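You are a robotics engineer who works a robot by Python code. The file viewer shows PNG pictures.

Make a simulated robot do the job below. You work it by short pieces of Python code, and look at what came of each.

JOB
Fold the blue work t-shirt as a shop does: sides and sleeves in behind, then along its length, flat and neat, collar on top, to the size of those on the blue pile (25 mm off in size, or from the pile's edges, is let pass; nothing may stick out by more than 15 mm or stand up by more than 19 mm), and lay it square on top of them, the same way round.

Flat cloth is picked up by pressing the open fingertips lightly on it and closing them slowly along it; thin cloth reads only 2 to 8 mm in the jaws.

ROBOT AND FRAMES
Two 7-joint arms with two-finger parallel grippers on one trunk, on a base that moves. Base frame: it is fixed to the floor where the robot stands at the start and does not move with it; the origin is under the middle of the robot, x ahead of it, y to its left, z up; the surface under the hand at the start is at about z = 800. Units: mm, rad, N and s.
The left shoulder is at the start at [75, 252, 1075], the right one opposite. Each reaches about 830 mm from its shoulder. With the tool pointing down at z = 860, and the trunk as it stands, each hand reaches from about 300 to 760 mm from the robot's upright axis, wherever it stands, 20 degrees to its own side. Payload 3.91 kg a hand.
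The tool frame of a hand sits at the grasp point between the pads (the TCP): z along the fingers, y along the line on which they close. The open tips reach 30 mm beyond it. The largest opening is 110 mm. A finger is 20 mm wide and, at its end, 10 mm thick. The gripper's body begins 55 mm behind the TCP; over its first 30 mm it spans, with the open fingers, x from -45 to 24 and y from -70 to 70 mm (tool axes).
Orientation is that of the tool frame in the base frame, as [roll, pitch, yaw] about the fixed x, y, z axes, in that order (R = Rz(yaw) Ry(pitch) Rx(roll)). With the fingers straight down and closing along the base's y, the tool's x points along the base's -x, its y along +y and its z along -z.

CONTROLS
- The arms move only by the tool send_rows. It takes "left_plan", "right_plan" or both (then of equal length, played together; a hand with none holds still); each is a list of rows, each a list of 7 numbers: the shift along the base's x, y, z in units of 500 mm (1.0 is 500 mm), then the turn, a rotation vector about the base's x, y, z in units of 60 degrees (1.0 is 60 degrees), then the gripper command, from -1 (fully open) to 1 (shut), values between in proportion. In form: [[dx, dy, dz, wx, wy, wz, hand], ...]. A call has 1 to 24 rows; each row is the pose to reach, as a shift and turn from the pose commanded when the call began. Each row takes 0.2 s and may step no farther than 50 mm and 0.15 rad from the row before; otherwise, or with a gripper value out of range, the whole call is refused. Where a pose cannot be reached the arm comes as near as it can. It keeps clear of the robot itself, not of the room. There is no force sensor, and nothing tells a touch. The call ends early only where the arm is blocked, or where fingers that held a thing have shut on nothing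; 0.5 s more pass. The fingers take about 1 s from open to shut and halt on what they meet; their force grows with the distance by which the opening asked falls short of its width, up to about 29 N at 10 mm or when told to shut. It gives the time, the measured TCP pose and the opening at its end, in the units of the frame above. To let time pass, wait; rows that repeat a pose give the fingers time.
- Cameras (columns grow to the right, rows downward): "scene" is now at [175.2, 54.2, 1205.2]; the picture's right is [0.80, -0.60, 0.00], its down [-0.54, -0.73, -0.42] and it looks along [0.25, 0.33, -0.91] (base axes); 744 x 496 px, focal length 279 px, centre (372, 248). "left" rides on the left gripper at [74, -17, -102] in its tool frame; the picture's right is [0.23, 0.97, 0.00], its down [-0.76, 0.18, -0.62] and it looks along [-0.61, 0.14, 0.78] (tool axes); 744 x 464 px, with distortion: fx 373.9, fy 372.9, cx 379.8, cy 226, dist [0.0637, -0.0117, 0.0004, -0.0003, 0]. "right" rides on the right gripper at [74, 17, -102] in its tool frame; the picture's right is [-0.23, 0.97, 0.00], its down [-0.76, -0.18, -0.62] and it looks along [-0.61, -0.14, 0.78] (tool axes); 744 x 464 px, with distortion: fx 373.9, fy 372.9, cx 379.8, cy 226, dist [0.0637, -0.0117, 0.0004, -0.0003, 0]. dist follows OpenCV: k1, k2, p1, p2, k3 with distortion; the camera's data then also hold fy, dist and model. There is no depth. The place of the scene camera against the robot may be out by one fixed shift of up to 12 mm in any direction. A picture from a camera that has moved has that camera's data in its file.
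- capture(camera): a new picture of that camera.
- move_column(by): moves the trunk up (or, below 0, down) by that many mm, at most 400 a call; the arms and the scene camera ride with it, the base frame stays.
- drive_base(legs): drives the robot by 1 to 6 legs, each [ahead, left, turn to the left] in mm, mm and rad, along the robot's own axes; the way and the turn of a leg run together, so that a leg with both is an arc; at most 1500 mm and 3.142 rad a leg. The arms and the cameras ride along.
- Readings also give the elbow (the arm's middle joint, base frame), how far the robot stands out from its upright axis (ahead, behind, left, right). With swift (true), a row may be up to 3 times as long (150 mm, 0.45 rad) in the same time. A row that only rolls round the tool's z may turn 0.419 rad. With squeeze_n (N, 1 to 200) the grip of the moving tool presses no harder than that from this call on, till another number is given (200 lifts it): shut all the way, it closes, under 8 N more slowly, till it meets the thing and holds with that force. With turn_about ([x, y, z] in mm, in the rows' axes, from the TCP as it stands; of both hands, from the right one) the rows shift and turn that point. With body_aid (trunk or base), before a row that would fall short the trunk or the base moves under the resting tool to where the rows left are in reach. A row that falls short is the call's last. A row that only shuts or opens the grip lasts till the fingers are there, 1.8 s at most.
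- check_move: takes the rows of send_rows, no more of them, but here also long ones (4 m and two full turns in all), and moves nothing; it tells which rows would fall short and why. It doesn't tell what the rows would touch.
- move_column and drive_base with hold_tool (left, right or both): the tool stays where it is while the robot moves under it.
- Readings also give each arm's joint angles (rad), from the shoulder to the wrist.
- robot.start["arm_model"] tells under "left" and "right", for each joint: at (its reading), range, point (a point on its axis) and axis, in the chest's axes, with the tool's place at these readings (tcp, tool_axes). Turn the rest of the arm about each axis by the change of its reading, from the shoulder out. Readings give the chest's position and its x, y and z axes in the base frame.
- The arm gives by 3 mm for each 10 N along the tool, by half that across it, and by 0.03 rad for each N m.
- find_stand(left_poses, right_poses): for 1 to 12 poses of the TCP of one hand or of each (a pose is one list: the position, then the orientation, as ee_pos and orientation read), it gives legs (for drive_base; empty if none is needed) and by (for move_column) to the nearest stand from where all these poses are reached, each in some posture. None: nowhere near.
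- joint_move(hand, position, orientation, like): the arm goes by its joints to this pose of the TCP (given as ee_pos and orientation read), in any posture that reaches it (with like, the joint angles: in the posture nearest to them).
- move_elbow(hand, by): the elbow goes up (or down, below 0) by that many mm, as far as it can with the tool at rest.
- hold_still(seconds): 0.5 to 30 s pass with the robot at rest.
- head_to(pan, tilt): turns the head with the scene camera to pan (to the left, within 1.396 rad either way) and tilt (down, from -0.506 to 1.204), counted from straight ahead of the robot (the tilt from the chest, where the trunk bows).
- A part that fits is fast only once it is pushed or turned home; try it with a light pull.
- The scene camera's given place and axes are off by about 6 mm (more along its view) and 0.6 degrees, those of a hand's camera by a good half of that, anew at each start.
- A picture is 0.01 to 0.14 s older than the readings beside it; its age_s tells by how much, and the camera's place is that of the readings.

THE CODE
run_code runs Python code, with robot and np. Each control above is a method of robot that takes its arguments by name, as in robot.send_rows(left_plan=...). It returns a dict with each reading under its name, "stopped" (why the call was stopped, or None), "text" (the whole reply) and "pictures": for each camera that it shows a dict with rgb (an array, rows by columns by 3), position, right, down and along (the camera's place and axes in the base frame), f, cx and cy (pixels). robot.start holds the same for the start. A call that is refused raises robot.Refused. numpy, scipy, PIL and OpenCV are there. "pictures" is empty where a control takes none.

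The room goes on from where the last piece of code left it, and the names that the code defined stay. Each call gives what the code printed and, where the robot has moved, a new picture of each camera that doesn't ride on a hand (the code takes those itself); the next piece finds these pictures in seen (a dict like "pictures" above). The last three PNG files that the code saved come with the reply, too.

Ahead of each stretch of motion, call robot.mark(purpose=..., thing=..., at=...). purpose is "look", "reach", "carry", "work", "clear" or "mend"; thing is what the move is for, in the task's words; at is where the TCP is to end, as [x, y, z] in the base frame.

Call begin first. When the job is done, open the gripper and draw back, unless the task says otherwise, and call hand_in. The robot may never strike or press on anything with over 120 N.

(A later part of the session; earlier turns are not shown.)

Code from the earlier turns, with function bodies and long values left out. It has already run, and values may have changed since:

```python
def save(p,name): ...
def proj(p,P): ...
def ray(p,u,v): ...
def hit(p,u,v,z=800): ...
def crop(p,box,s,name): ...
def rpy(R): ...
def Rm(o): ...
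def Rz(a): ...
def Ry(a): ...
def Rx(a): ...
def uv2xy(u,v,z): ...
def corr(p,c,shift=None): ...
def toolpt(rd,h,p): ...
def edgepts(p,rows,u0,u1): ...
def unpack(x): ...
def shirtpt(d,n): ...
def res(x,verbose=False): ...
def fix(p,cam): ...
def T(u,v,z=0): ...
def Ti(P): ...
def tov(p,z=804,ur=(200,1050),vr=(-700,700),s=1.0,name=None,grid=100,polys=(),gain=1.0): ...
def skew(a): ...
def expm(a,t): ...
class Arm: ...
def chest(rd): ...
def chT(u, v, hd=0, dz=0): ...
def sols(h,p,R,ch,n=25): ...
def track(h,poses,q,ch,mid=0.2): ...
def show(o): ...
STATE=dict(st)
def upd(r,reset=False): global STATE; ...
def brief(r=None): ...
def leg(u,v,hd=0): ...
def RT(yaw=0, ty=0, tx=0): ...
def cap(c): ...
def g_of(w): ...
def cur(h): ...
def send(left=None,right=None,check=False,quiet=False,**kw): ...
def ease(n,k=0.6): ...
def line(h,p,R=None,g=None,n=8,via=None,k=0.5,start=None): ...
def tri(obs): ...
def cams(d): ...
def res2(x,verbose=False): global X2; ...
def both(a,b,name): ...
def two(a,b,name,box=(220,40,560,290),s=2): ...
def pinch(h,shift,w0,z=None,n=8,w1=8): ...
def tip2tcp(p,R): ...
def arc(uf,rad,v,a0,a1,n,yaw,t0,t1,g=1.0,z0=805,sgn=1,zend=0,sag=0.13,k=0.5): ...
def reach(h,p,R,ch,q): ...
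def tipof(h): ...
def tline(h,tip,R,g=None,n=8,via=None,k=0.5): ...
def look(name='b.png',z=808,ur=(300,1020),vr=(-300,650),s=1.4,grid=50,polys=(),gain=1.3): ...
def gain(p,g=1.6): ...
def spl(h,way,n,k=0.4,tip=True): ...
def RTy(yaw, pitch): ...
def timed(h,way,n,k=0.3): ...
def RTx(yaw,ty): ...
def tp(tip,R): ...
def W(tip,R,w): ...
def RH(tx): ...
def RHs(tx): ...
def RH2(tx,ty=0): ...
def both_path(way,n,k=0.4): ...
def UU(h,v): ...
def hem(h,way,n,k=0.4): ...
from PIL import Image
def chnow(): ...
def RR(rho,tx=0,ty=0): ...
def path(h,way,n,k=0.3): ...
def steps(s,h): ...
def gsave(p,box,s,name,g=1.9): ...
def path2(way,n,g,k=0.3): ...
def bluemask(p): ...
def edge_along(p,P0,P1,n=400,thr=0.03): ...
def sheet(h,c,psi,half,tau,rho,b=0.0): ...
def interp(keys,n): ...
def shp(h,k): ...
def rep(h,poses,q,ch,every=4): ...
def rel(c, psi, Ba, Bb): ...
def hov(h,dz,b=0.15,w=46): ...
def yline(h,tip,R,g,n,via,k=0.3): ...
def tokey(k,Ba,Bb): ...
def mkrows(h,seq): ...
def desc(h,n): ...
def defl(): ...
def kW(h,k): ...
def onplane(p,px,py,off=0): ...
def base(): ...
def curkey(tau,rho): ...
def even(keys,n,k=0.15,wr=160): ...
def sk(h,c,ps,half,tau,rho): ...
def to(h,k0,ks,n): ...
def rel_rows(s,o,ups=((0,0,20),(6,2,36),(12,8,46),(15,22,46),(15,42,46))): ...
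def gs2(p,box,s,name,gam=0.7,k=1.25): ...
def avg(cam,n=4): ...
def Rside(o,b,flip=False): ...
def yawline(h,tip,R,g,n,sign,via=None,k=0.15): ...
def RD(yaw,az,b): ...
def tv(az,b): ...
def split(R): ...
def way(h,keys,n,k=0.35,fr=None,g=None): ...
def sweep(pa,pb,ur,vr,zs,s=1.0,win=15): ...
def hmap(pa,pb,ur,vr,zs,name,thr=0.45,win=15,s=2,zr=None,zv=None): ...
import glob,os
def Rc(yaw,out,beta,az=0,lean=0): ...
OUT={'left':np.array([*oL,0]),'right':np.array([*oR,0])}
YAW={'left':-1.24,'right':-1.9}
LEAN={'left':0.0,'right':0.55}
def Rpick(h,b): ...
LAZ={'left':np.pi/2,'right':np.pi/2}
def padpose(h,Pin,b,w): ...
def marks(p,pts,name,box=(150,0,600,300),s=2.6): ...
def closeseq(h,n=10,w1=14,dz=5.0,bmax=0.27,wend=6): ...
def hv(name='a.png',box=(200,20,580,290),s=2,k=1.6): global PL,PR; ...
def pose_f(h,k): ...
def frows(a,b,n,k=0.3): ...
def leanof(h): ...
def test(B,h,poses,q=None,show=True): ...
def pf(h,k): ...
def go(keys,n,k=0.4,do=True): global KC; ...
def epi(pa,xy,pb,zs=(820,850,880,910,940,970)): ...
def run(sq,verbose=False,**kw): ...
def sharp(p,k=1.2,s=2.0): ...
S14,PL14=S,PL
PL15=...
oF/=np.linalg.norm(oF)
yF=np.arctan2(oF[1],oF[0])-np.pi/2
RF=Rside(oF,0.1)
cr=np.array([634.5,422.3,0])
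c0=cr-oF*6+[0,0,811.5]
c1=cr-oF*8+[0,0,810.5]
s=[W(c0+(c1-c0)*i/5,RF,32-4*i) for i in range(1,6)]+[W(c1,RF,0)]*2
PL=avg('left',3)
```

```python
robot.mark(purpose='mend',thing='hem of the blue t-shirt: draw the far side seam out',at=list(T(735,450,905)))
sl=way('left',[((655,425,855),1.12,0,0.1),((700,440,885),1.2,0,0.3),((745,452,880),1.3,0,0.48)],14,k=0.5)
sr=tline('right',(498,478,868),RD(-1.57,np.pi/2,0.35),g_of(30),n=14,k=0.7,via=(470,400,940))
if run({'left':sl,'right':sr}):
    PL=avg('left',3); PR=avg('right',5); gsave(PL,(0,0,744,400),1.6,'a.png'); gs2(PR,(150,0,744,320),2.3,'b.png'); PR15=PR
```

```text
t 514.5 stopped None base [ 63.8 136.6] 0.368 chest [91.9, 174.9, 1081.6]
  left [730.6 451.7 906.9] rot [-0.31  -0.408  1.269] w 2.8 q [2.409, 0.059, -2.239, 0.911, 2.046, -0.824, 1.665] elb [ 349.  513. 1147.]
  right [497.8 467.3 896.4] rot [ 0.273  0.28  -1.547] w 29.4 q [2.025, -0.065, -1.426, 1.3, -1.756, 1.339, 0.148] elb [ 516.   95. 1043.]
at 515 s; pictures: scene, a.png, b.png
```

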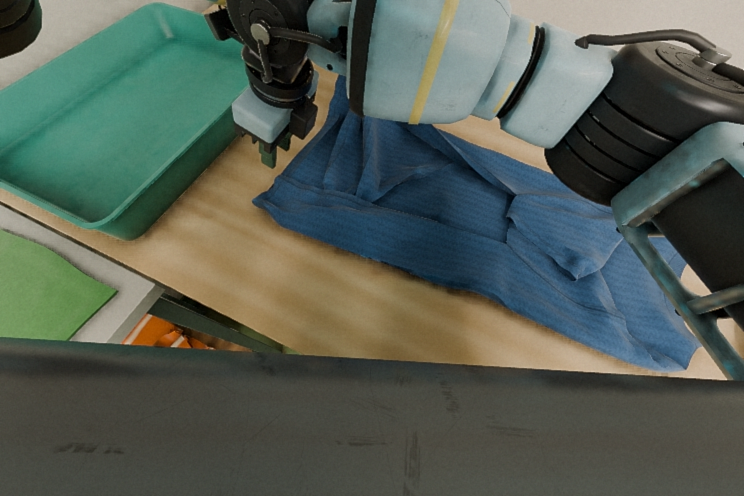

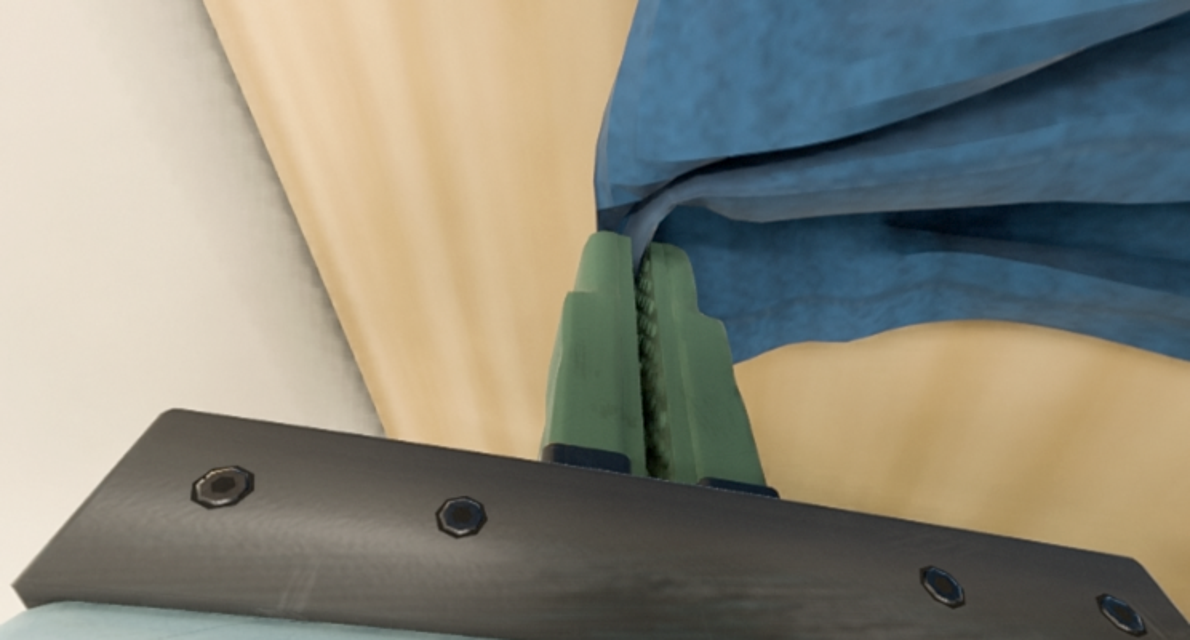

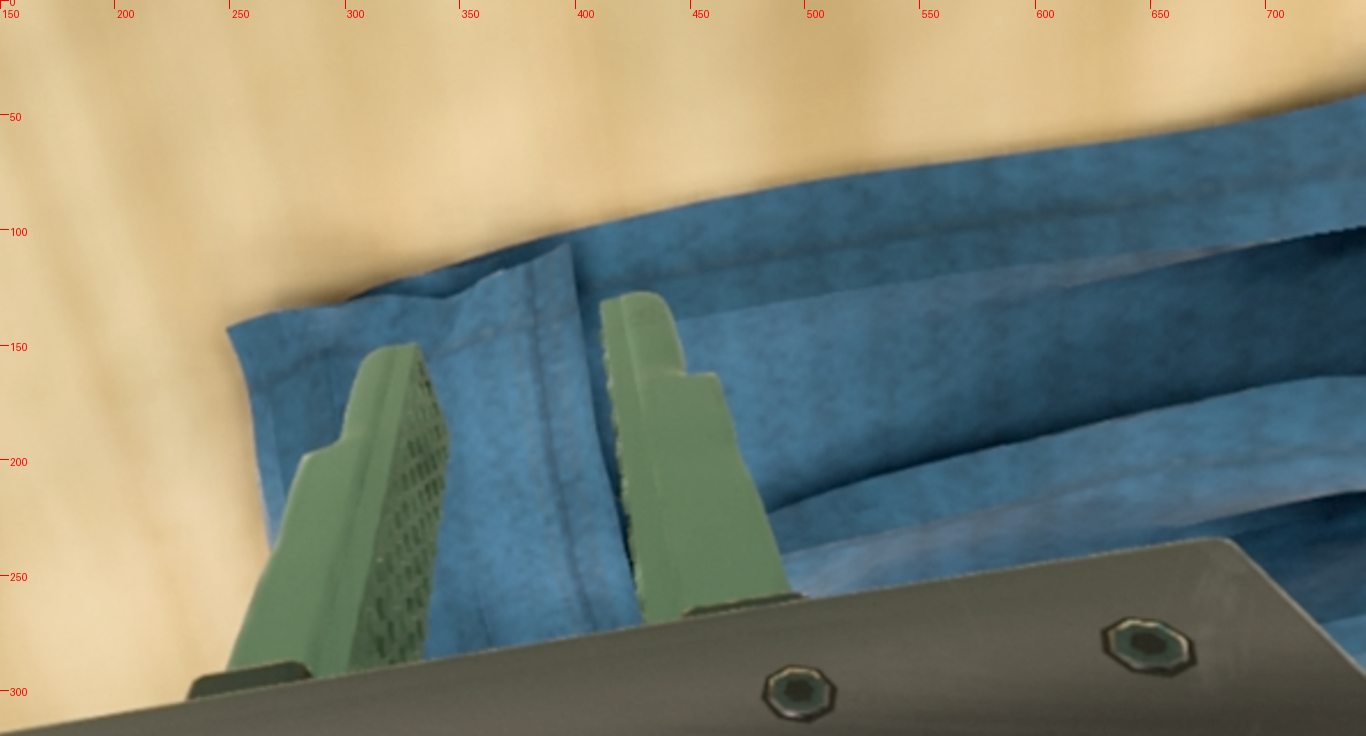

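```python
S=avg('scene',5); gs2(sharp(S),(240,150,340,240),9,'a.png')
for z in (808,814,820,826): print(z,Ti(hit(PR,398,106,z)).round(0),proj(S,hit(PR,398,106,z)).round(1),Ti(hit(PR,410,190,z)).round(0),proj(S,hit(PR,410,190,z)).round(1))
```

```text
808 [508. 498. 808.] [279.2 173.7] [506. 452. 808.] [300.8 183.1]
814 [508. 498. 814.] [278.3 171.3] [506. 454. 814.] [299.4 180.4]
820 [508. 498. 820.] [277.3 168.8] [507. 455. 820.] [298.  177.7]
826 [509. 498. 826.] [276.3 166.2] [507. 456. 826.] [296.6 174.9]
at 515 s; pictures: a.png
```

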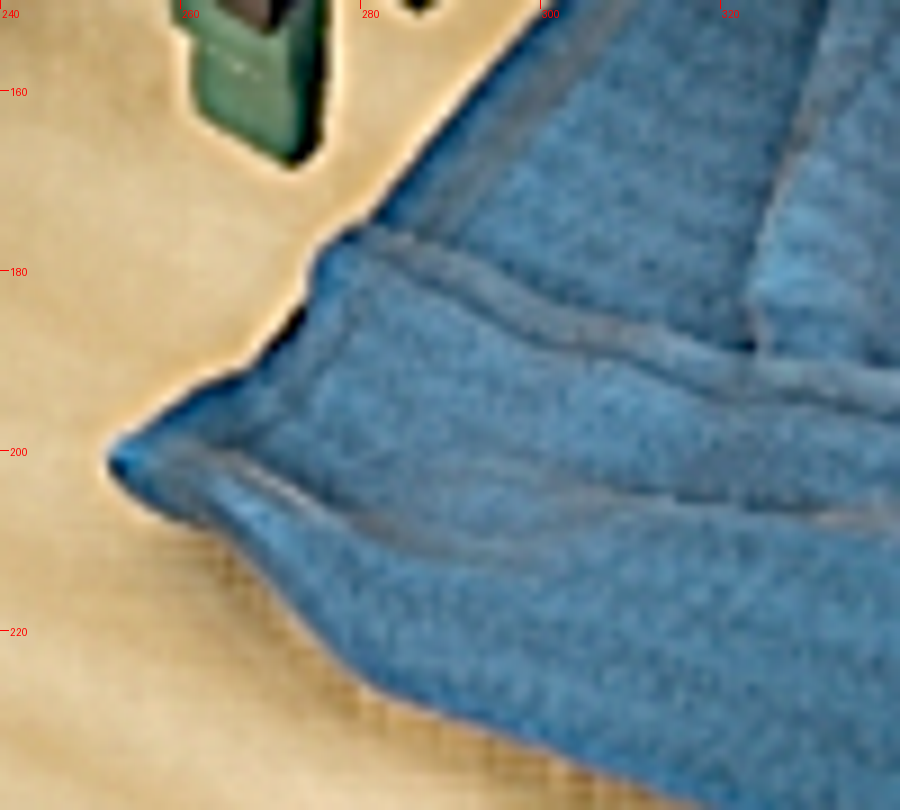

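```python
Rn=Rc(-1.57,(1,0),0.06,np.pi/2,0.3)
robot.mark(purpose='mend',thing='near side seam at the hem of the blue t-shirt: pinch',at=list(T(499,480,838)))
s=tline('right',(499,487,808.5),Rn,g_of(33),n=6,k=0.7); s+=[s[-1]]
if run({'right':s},quiet=True):
    defl(); PR=avg('right',3); gs2(PR,(200,30,550,300),3,'a.png')
```

```text
left defl [-0.5 -0.   0.3] pads [array([745.7, 451.5, 880.9]), array([743.3, 452.3, 879.6])]
right defl [-0.5 -0.2 -0.3] pads [array([482.2, 486.8, 809.2]), array([514.6, 486.9, 807.2])]
at 517 s; pictures: scene, a.png
```

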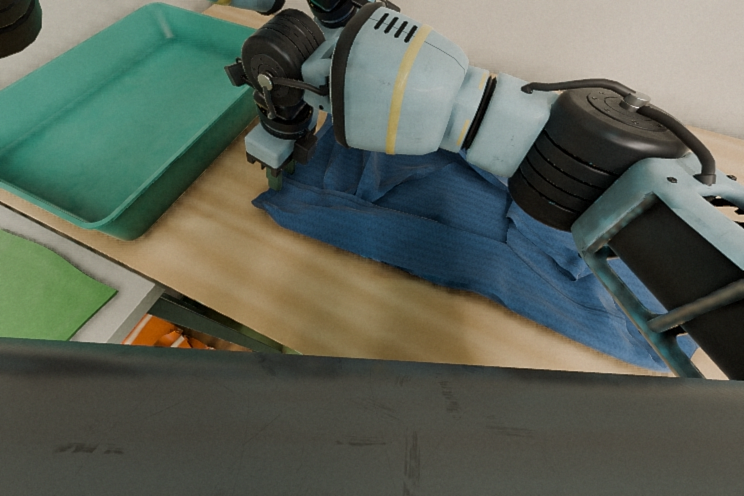

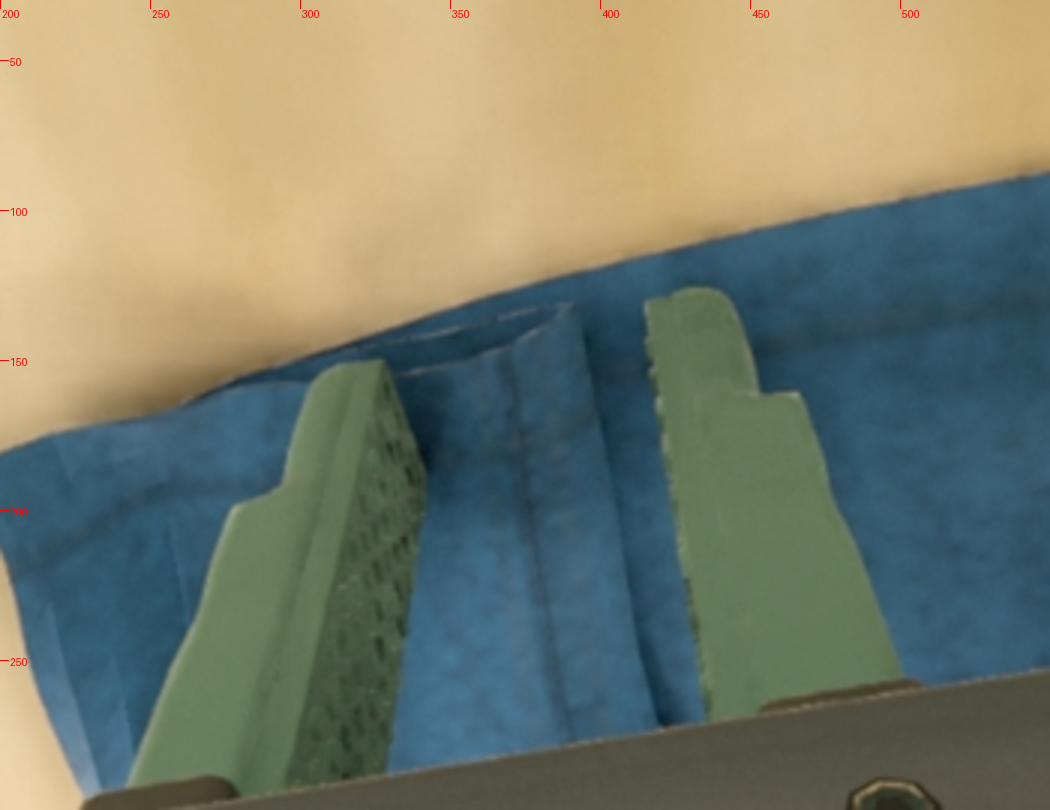

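```python
OUT['right']=np.array([1.,0,0]); YAW['right']=-1.57; LEAN['right']=0.3; LAZ['right']=np.pi/2
s=[]
for i,w in enumerate((32,29,26,23,20,17,14,12)):
    s.append(padpose('right',(483,487,806.8),0.03+0.012*i,w))
a,R,_=padpose('right',(483,487,807.2),0.14,5); s+=[(a,R,1.0)]*2
if run({'right':s},quiet=True):
    defl(); print(STATE['right_grip_width']); PR=avg('right',3); gs2(PR,(200,30,550,300),3,'a.png')
```

```text
left defl [-0.4 -0.1  0.2] pads [array([745.8, 451.5, 880.8]), array([743.4, 452.3, 879.5])]
right defl [ 0.6 -0.1  0.4] pads [array([484.7, 486.9, 807.4]), array([487.5, 486.9, 807. ])]
2.8
at 519 s; pictures: scene, a.png
```

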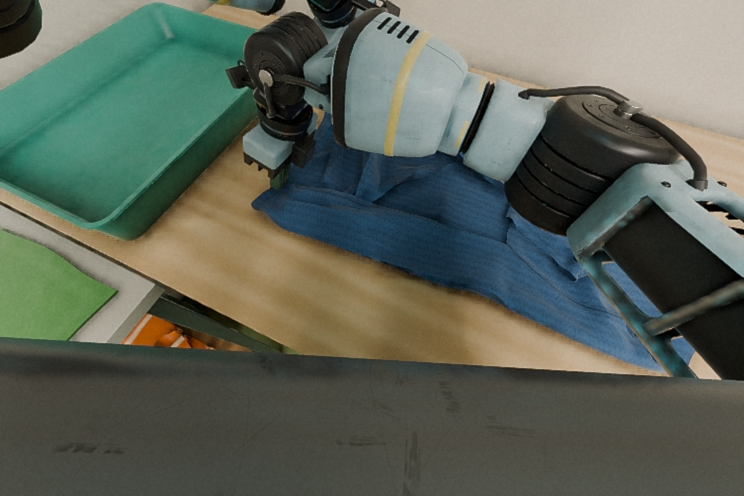

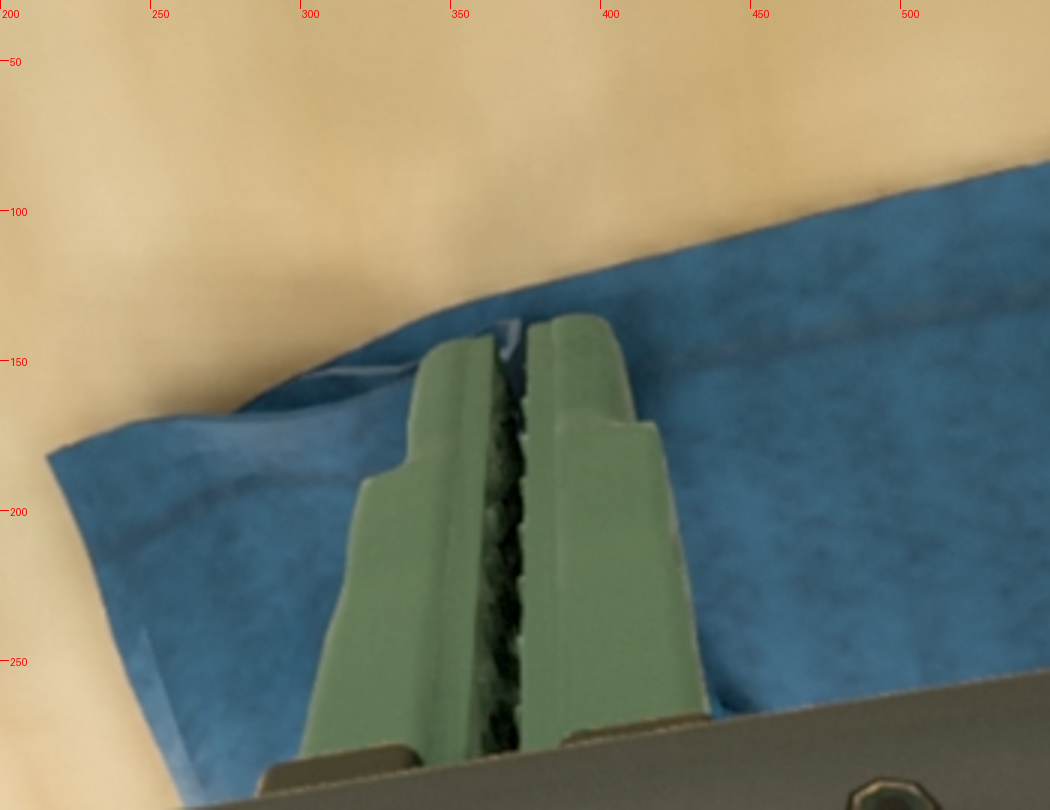

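```python
robot.mark(purpose='mend',thing='hem of the blue t-shirt: stretch both plies flat',at=list(T(770,390,980)))
def az_l(du,dv): return (np.arctan2(dv,du),np.hypot(du,dv))
sl=way('left',[((752,440,905),1.35,*az_l(.52,0)),((768,415,940),1.45,*az_l(.62,0)),((783,390,958),1.5,*az_l(.7,0))],13,k=0.5)
sr=way('right',[((450,470,880),-1.57,*az_l(-.2,.35)),((395,428,942),-1.57,*az_l(-.35,.35)),((352,390,958),-1.57,*az_l(-.45,.3))],13,k=0.5)
if run({'left':sl,'right':sr}):
    PL=avg('left',3); PR=avg('right',3); S=avg('scene',3); gsave(PL,(0,0,744,400),1.6,'a.png'); gsave(PR,(0,0,744,400),1.6,'b.png'); gsave(S,(100,0,744,400),2,'c.png'); defl()
```

```text
t 522.2 stopped None base [ 63.8 136.6] 0.368 chest [91.9, 175.0, 1081.8]
  left [764.2 389.9 981.4] rot [-0.524 -0.561  1.434] w 2.8 q [2.475, -0.014, -2.138, 0.923, 1.831, -0.747, 2.091] elb [ 352.  485. 1170.]
  right [364.6 380.5 984. ] rot [-0.117  0.587 -1.523] w 2.8 q [1.988, 0.072, -1.201, 1.731, -1.374, 1.482, 0.456] elb [ 536.   53. 1036.]
left defl [ 0.5 -0.1  0.5] pads [array([784.6, 389.8, 959.4]), array([782.5, 390. , 957.6])]
right defl [-0.3 -0.9  0.3] pads [array([350.4, 388.9, 958.9]), array([353. , 389.1, 957.7])]
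at 523 s; pictures: scene, a.png, b.png, c.png
```

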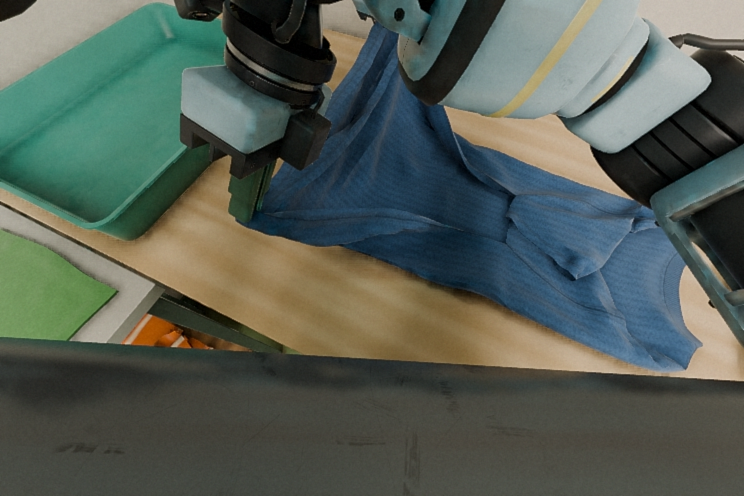

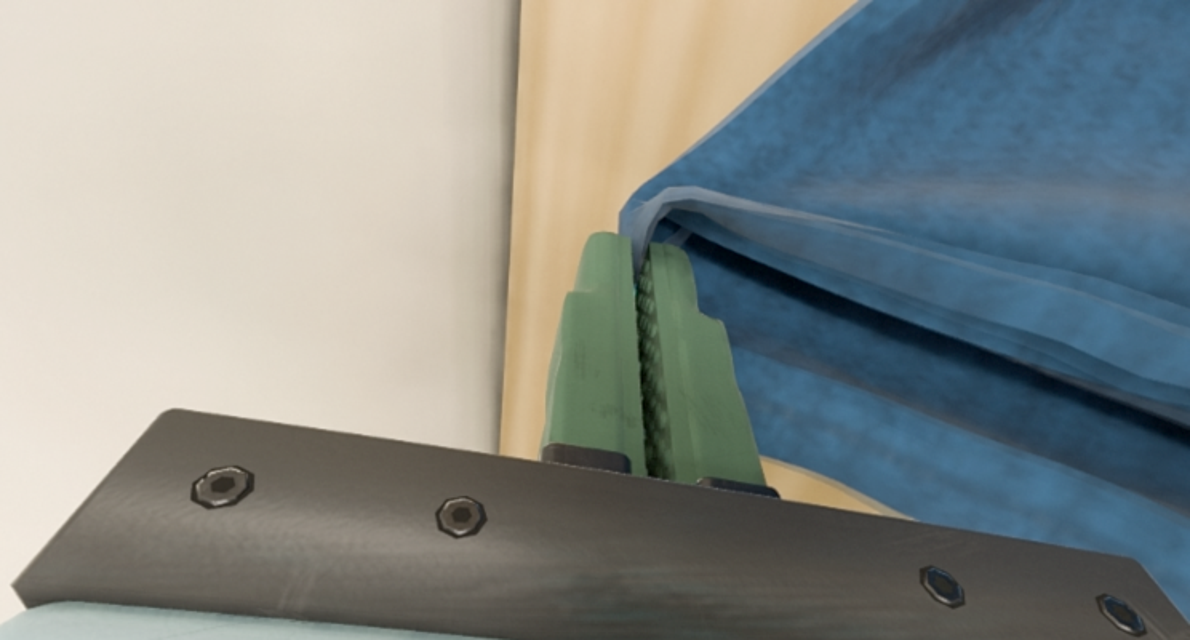

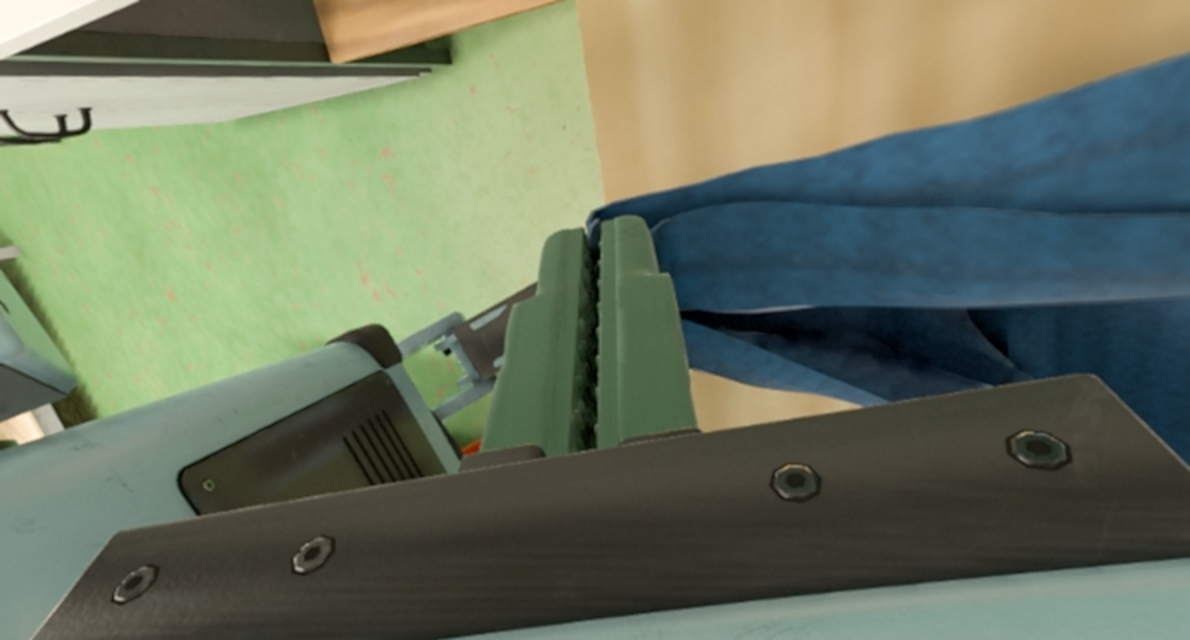

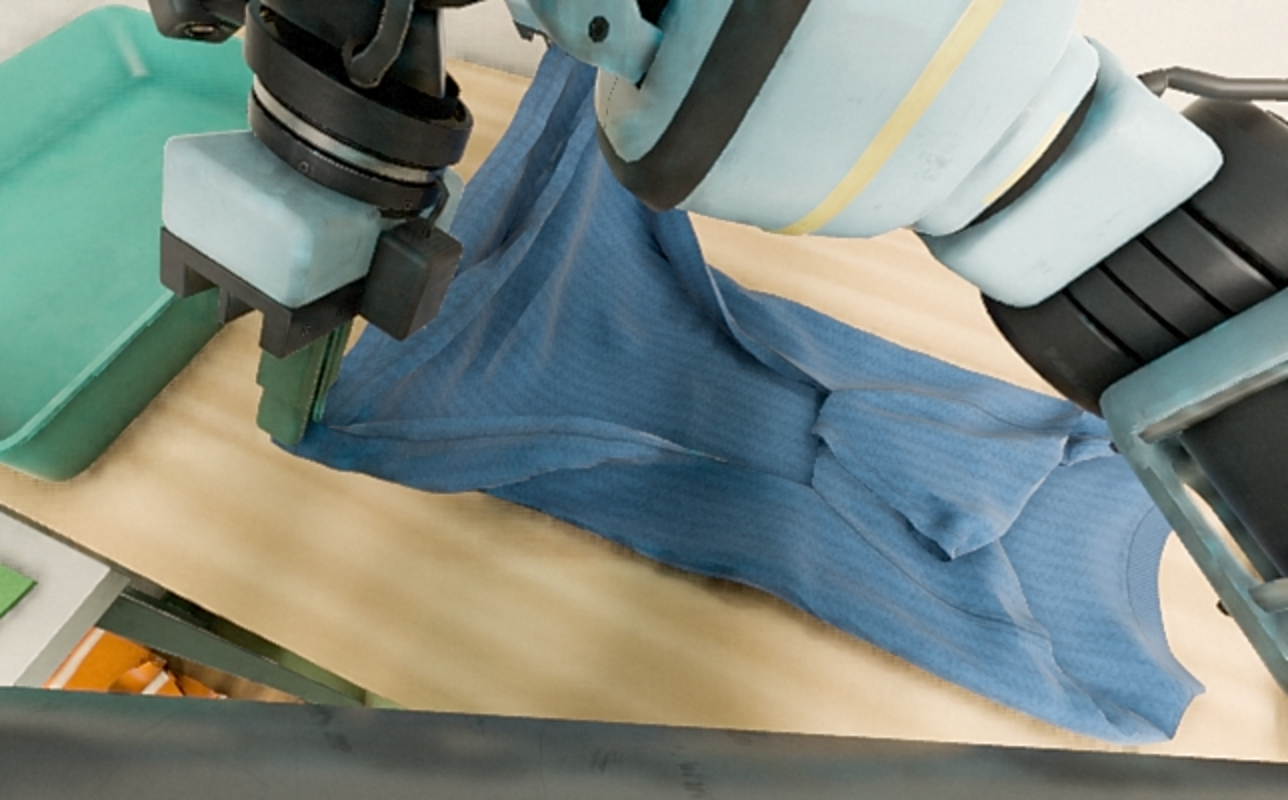

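```python
sl=way('left',[((795,388,962),1.5,*az_l(.73,0))],4); sr=way('right',[((340,388,962),-1.57,*az_l(-.5,.3))],4)
if run({'left':sl,'right':sr},quiet=True):
    PL=avg('left',3); PR=avg('right',3); S=avg('scene',3); gsave(PL,(300,0,744,400),2.2,'a.png'); gsave(PR,(300,0,744,300),2.2,'b.png'); gsave(S,(200,0,560,300),3.4,'c.png'); defl(); print(STATE['left_grip_width'],STATE['right_grip_width'])
```

```text
left defl [-0.6  0.1  0.4] pads [array([795.6, 388. , 963.5]), array([793.3, 388.2, 961.4])]
right defl [ 0.4 -0.5  0.1] pads [array([339.1, 387.5, 962.8]), array([341.9, 387.7, 961.3])]
3.1 3.1
at 525 s; pictures: scene, a.png, b.png, c.png
```

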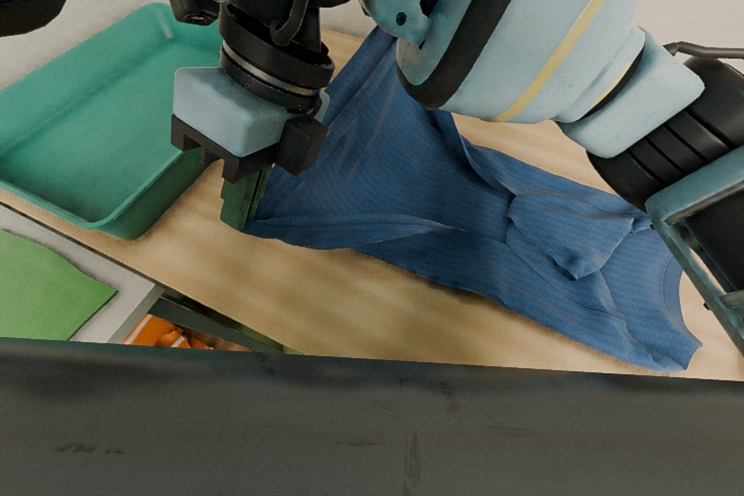

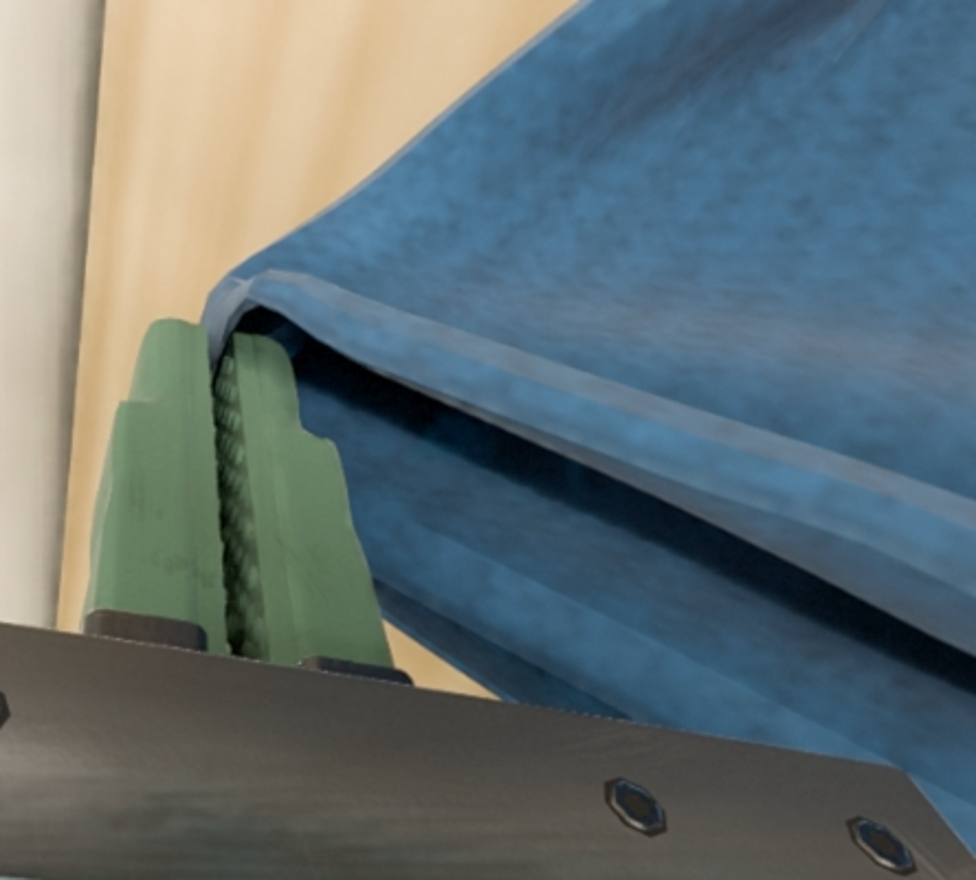

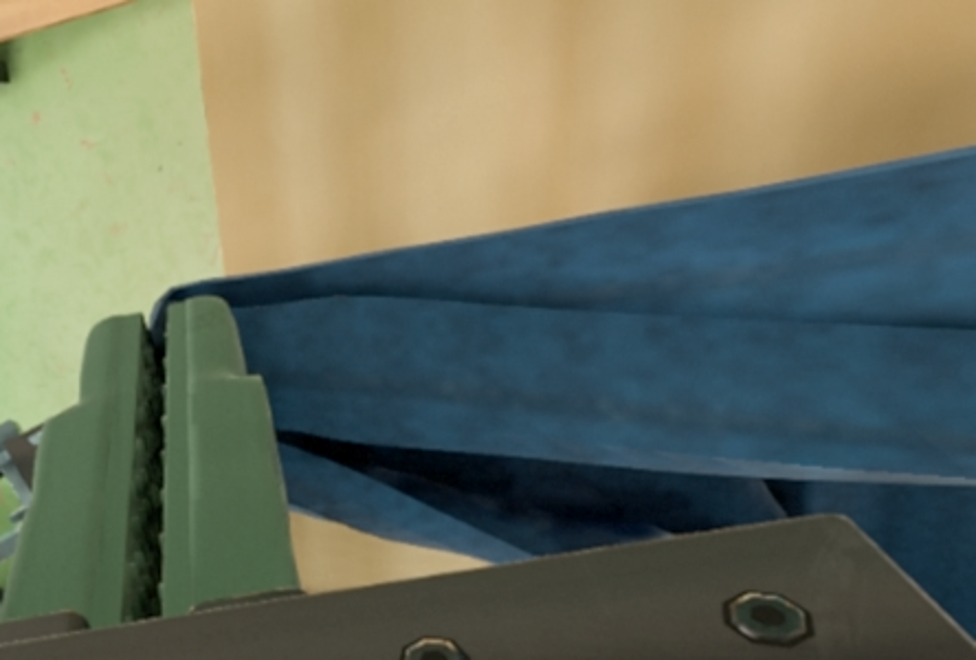

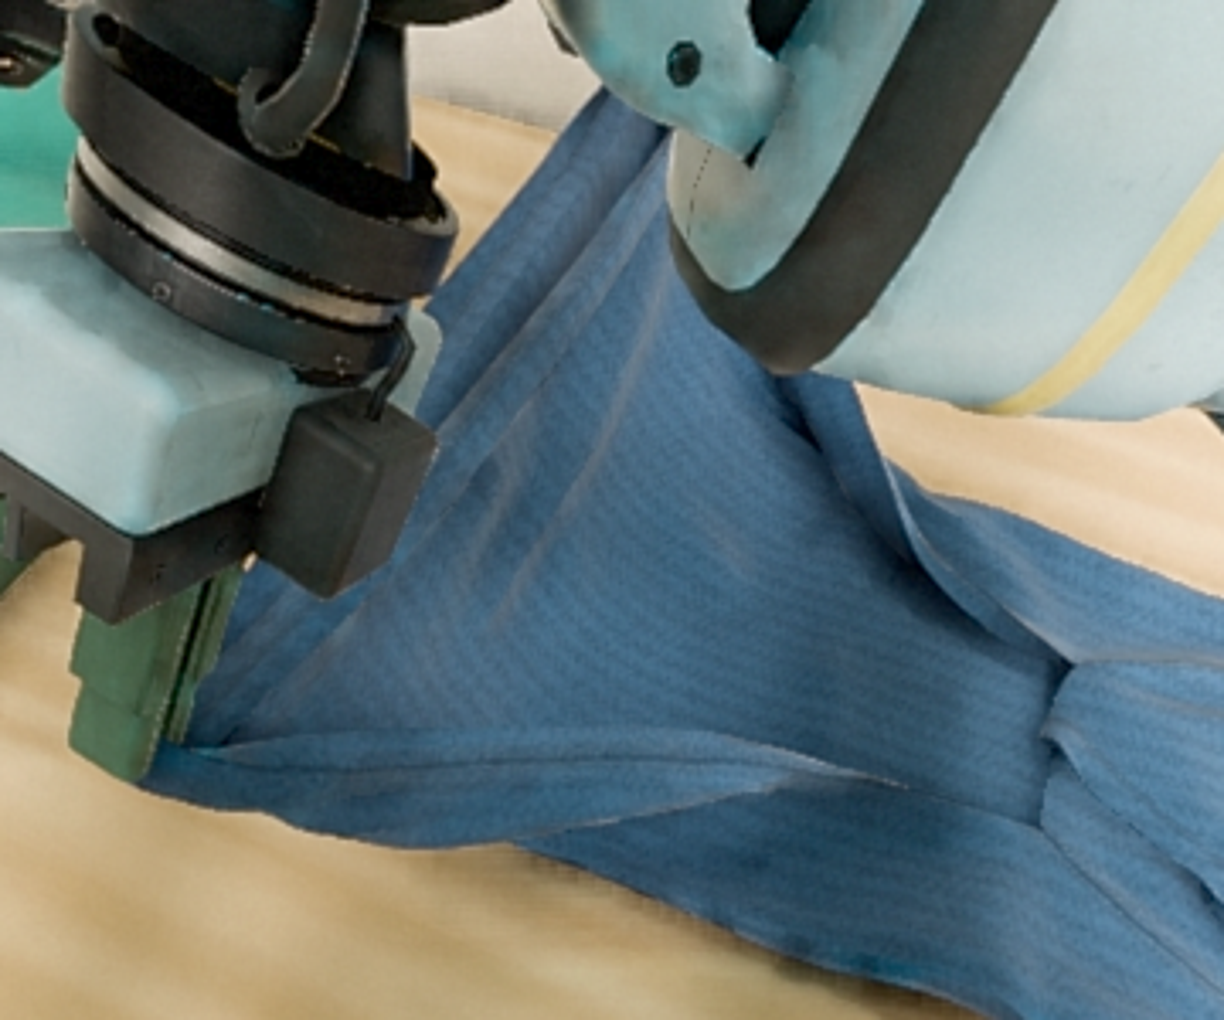

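```python
robot.mark(purpose='work',thing='sides of the blue t-shirt at the hem: fold in',at=list(T(690,470,925)))
sl=way('left',[((776,418,942),1.45,*az_l(.65,0)),((735,455,915),1.3,*az_l(.45,0)),((698,472,898),1.1,*az_l(.28,0))],13,k=0.5)
sr=way('right',[((358,422,942),-1.57,*az_l(-.45,.3)),((399,460,914),-1.57,*az_l(-.25,.32)),((436,477,896),-1.57,*az_l(-.05,.35))],13,k=0.5)
if run({'left':sl,'right':sr}):
    PL=avg('left',3); PR=avg('right',3); S=avg('scene',3); gsave(PL,(200,0,744,400),2,'a.png'); gsave(PR,(200,0,744,300),2.2,'b.png'); gsave(S,(200,40,560,300),3.4,'c.png')
```

```text
t 528.0 stopped None base [ 63.8 136.6] 0.368 chest [91.7, 175.0, 1080.5]
  left [690.2 471.8 927.3] rot [-0.159 -0.249  1.09 ] w 2.8 q [2.403, 0.15, -2.056, 0.934, 1.976, -1.133, 1.424] elb [ 338.  537. 1148.]
  right [436.9 466.6 923.8] rot [ 0.238  0.312 -1.548] w 2.8 q [2.063, -0.093, -1.403, 1.435, -1.717, 1.384, 0.309] elb [ 512.  103. 1055.]
at 528 s; pictures: scene, a.png, b.png, c.png
```

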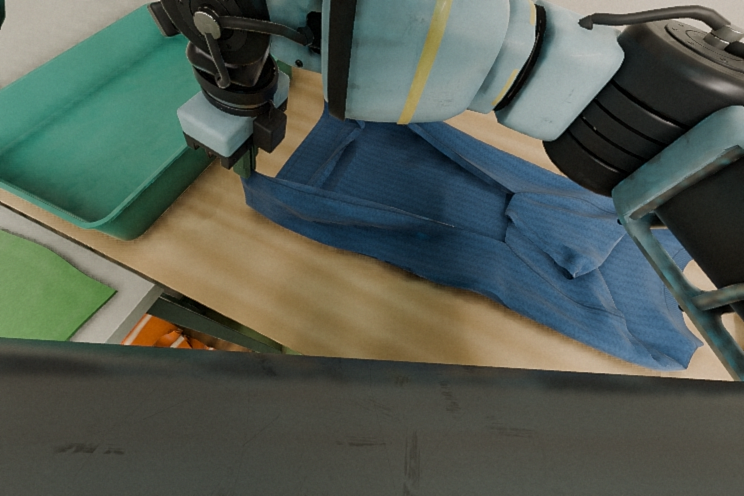

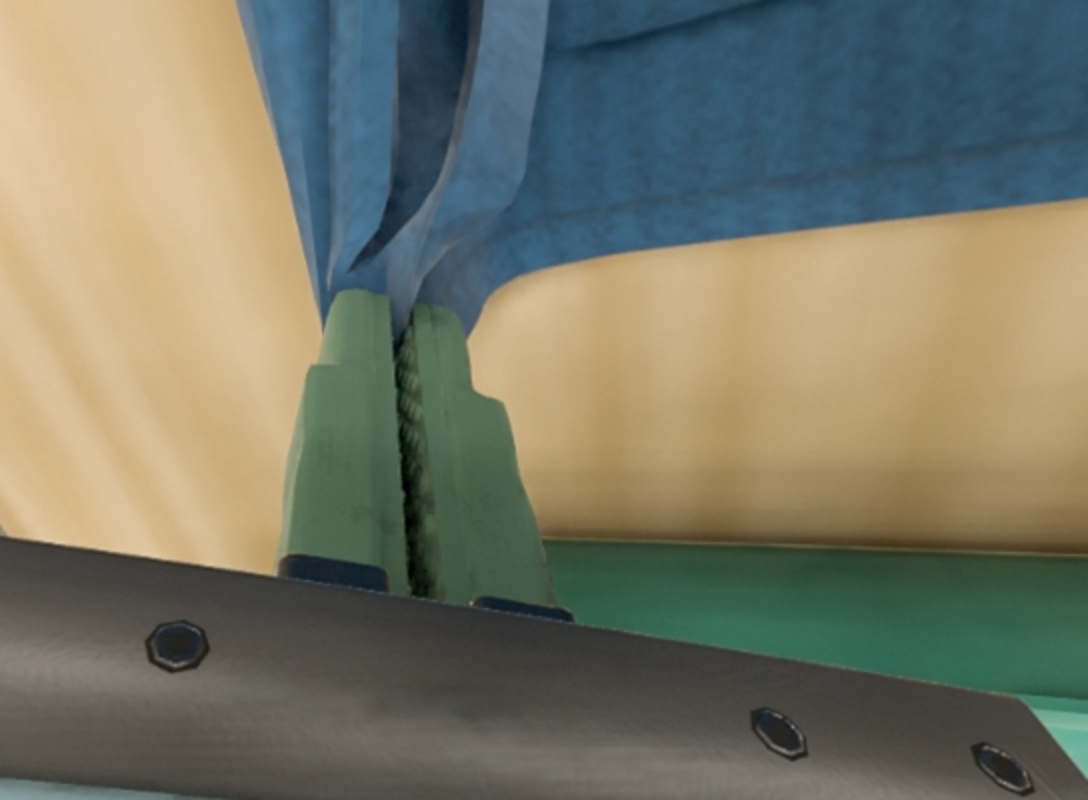

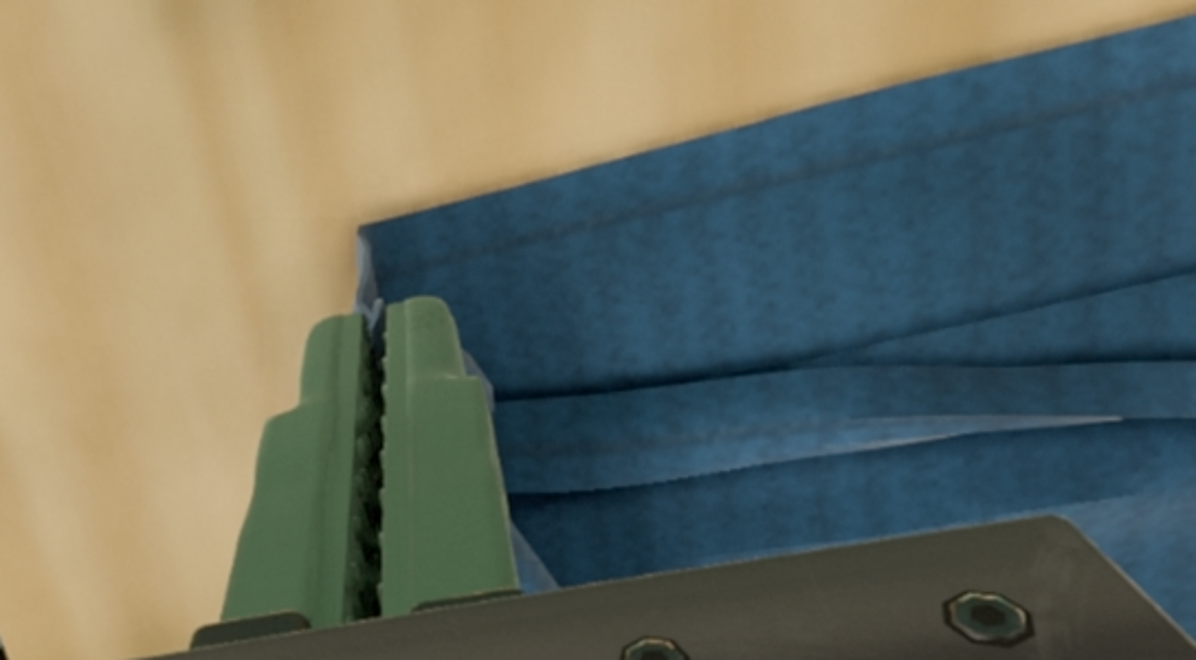

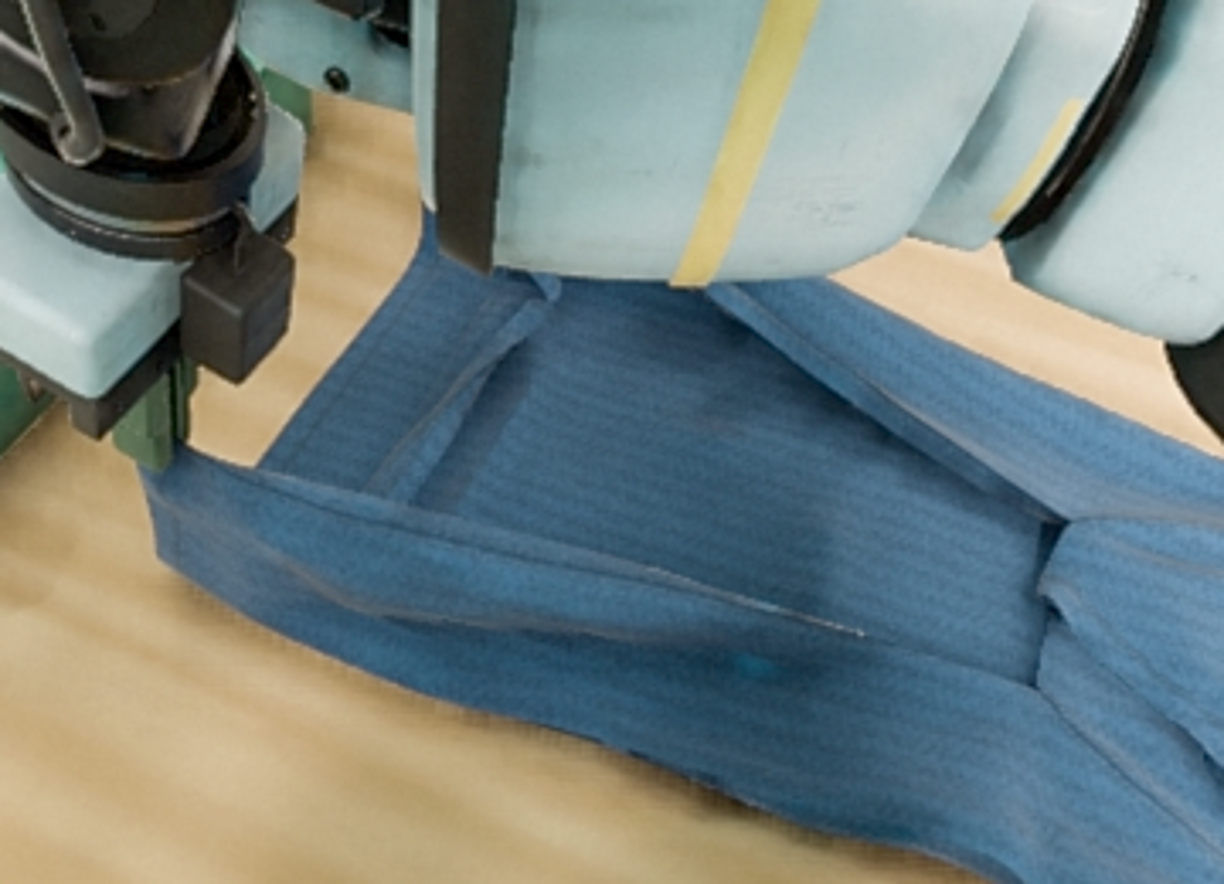

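```python
PR=avg('right',6); S=avg('scene',6); PL=avg('left',4)
tov(PR,z=815,ur=(400,720),vr=(380,540),s=4,name='a.png',grid=20,gain=2.2); tov(S,z=815,ur=(400,720),vr=(380,540),s=4,name='b.png',grid=20,gain=2.0); tov(PL,z=815,ur=(500,760),vr=(380,540),s=4,name='c.png',grid=20,gain=2.0)
I=[Image.open(n) for n in('a.png','b.png')]; J=Image.new('RGB',(I[0].width*2,I[0].height)); J.paste(I[0],(0,0)); J.paste(I[1],(I[0].width,0)); J.save('b.png'); os.remove('a.png')
```

```text
at 528 s; pictures: c.png, b.png
```

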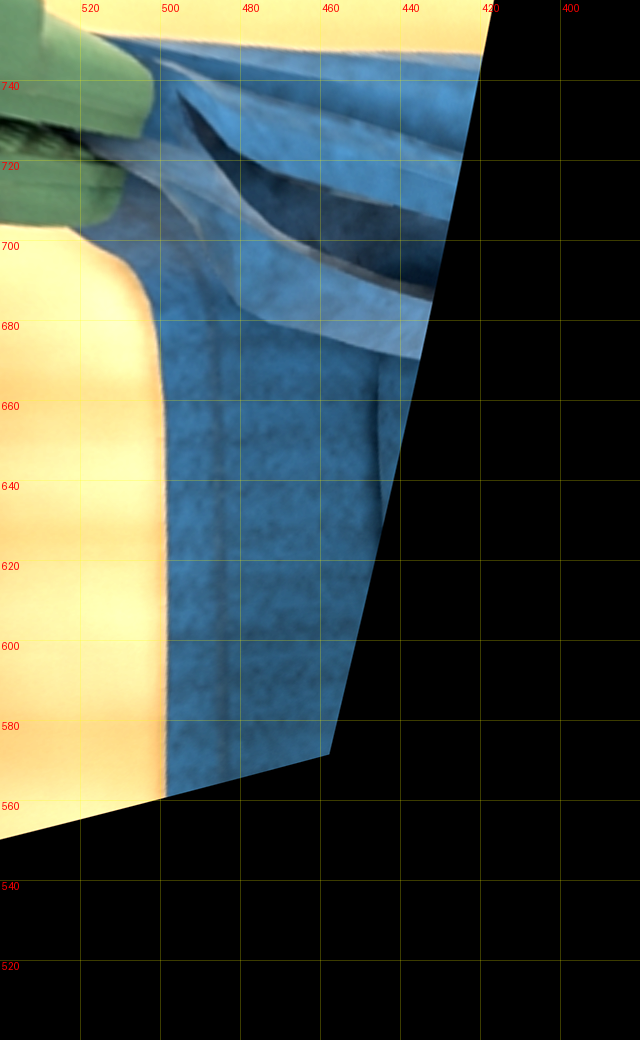

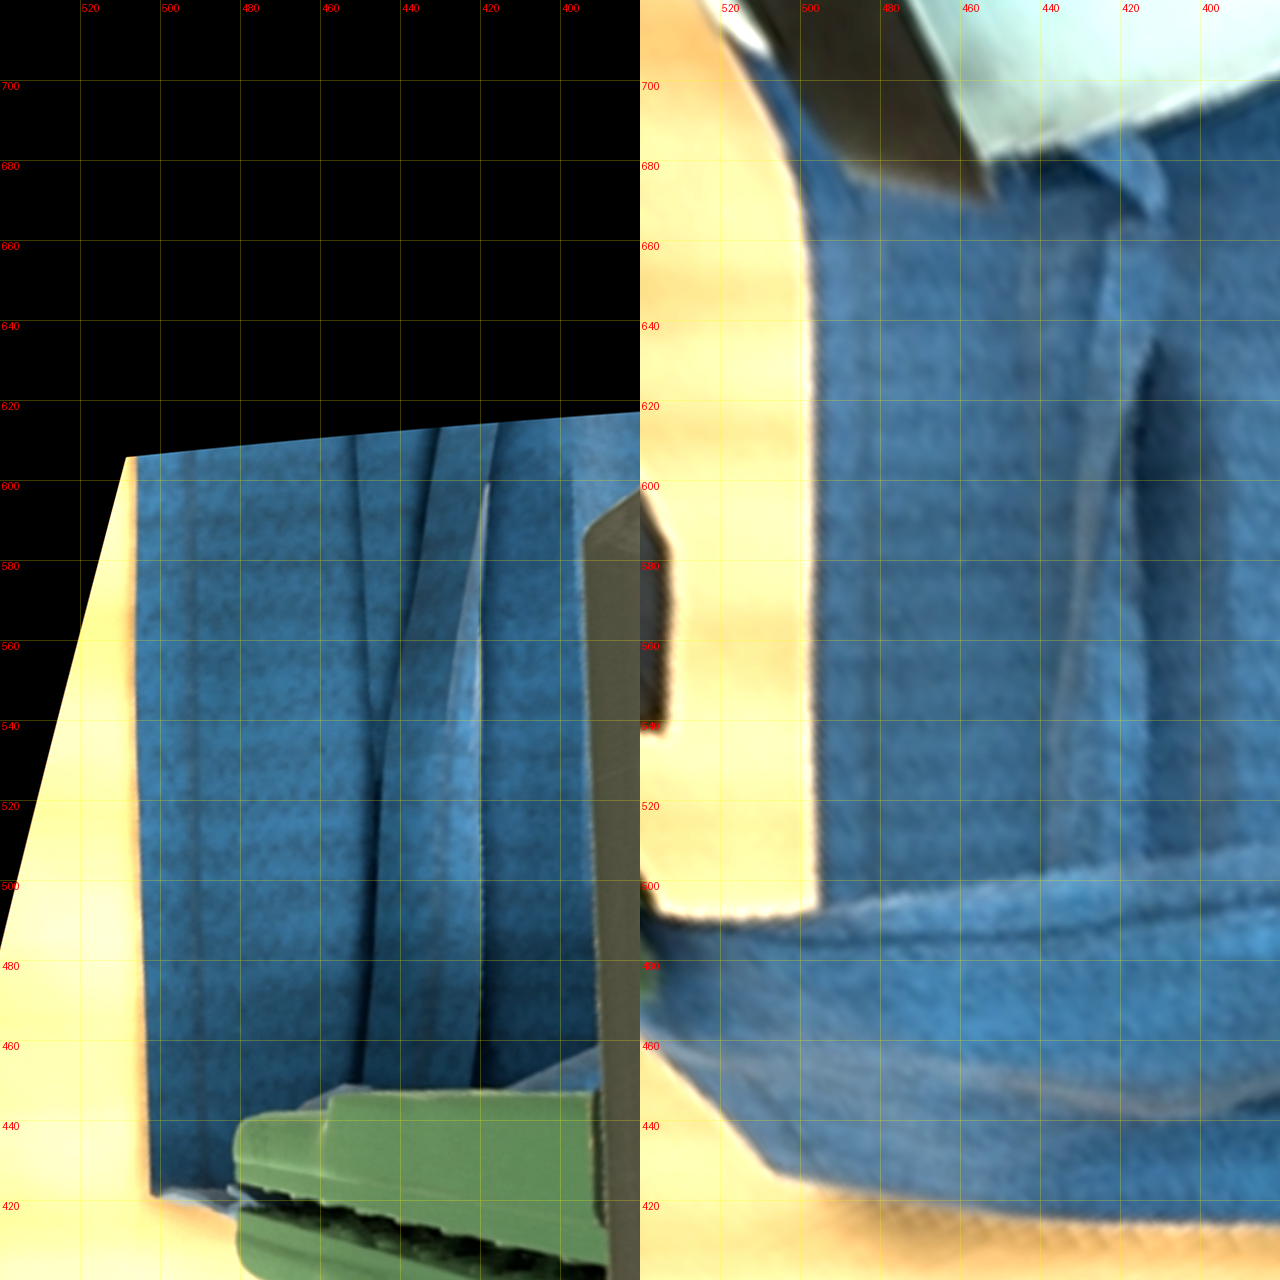

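```python
robot.mark(purpose='mend',thing='hem of the blue t-shirt: lay the far side open',at=list(T(765,448,840)))
sl=way('left',[((745,458,875),1.25,*az_l(.48,0)),((780,448,818),1.35,*az_l(.6,0))],9,k=0.5)
sr=way('right',[((395,464,880),-1.57,*az_l(-.15,.4)),((362,454,845),-1.57,*az_l(-.25,.5))],9,k=0.5)
a,R,_=sl[-1]; rel=[(a,R,g_of(14)),(a+[0,3,3],R,g_of(22)),(a+[-4,10,18],R,g_of(26))]
R2=RD(1.45,0,0.2)
rel+=line('left',tip2tcp((690,440,900),R2),R2,g_of(60),n=7,start=rel[-1],via=rel[-1][0]+[-15,10,50])
sl+=rel; sr+=[sr[-1]]*len(rel)
if run({'left':sl,'right':sr}):
    PL=avg('left',4); PR=avg('right',3); S=avg('scene',3); gsave(PL,(0,0,744,400),1.8,'a.png'); gsave(PR,(200,0,744,300),2.2,'b.png'); gsave(S,(200,40,560,300),3.4,'c.png')
```

```text
t 533.0 stopped None base [ 63.8 136.6] 0.368 chest [91.6, 175.1, 1080.5]
  left [683.9 439.8 929.7] rot [-0.146 -0.164  1.445] w 59.8 q [2.423, 0.063, -2.096, 0.88, 2.063, -1.208, 1.782] elb [ 348.  511. 1153.]
  right [368.3 439.4 870.6] rot [ 0.193  0.587 -1.525] w 2.8 q [1.857, 0.03, -1.422, 1.724, -1.812, 1.187, 0.452] elb [522.  64. 986.]
at 533 s; pictures: scene, a.png, b.png, c.png
```

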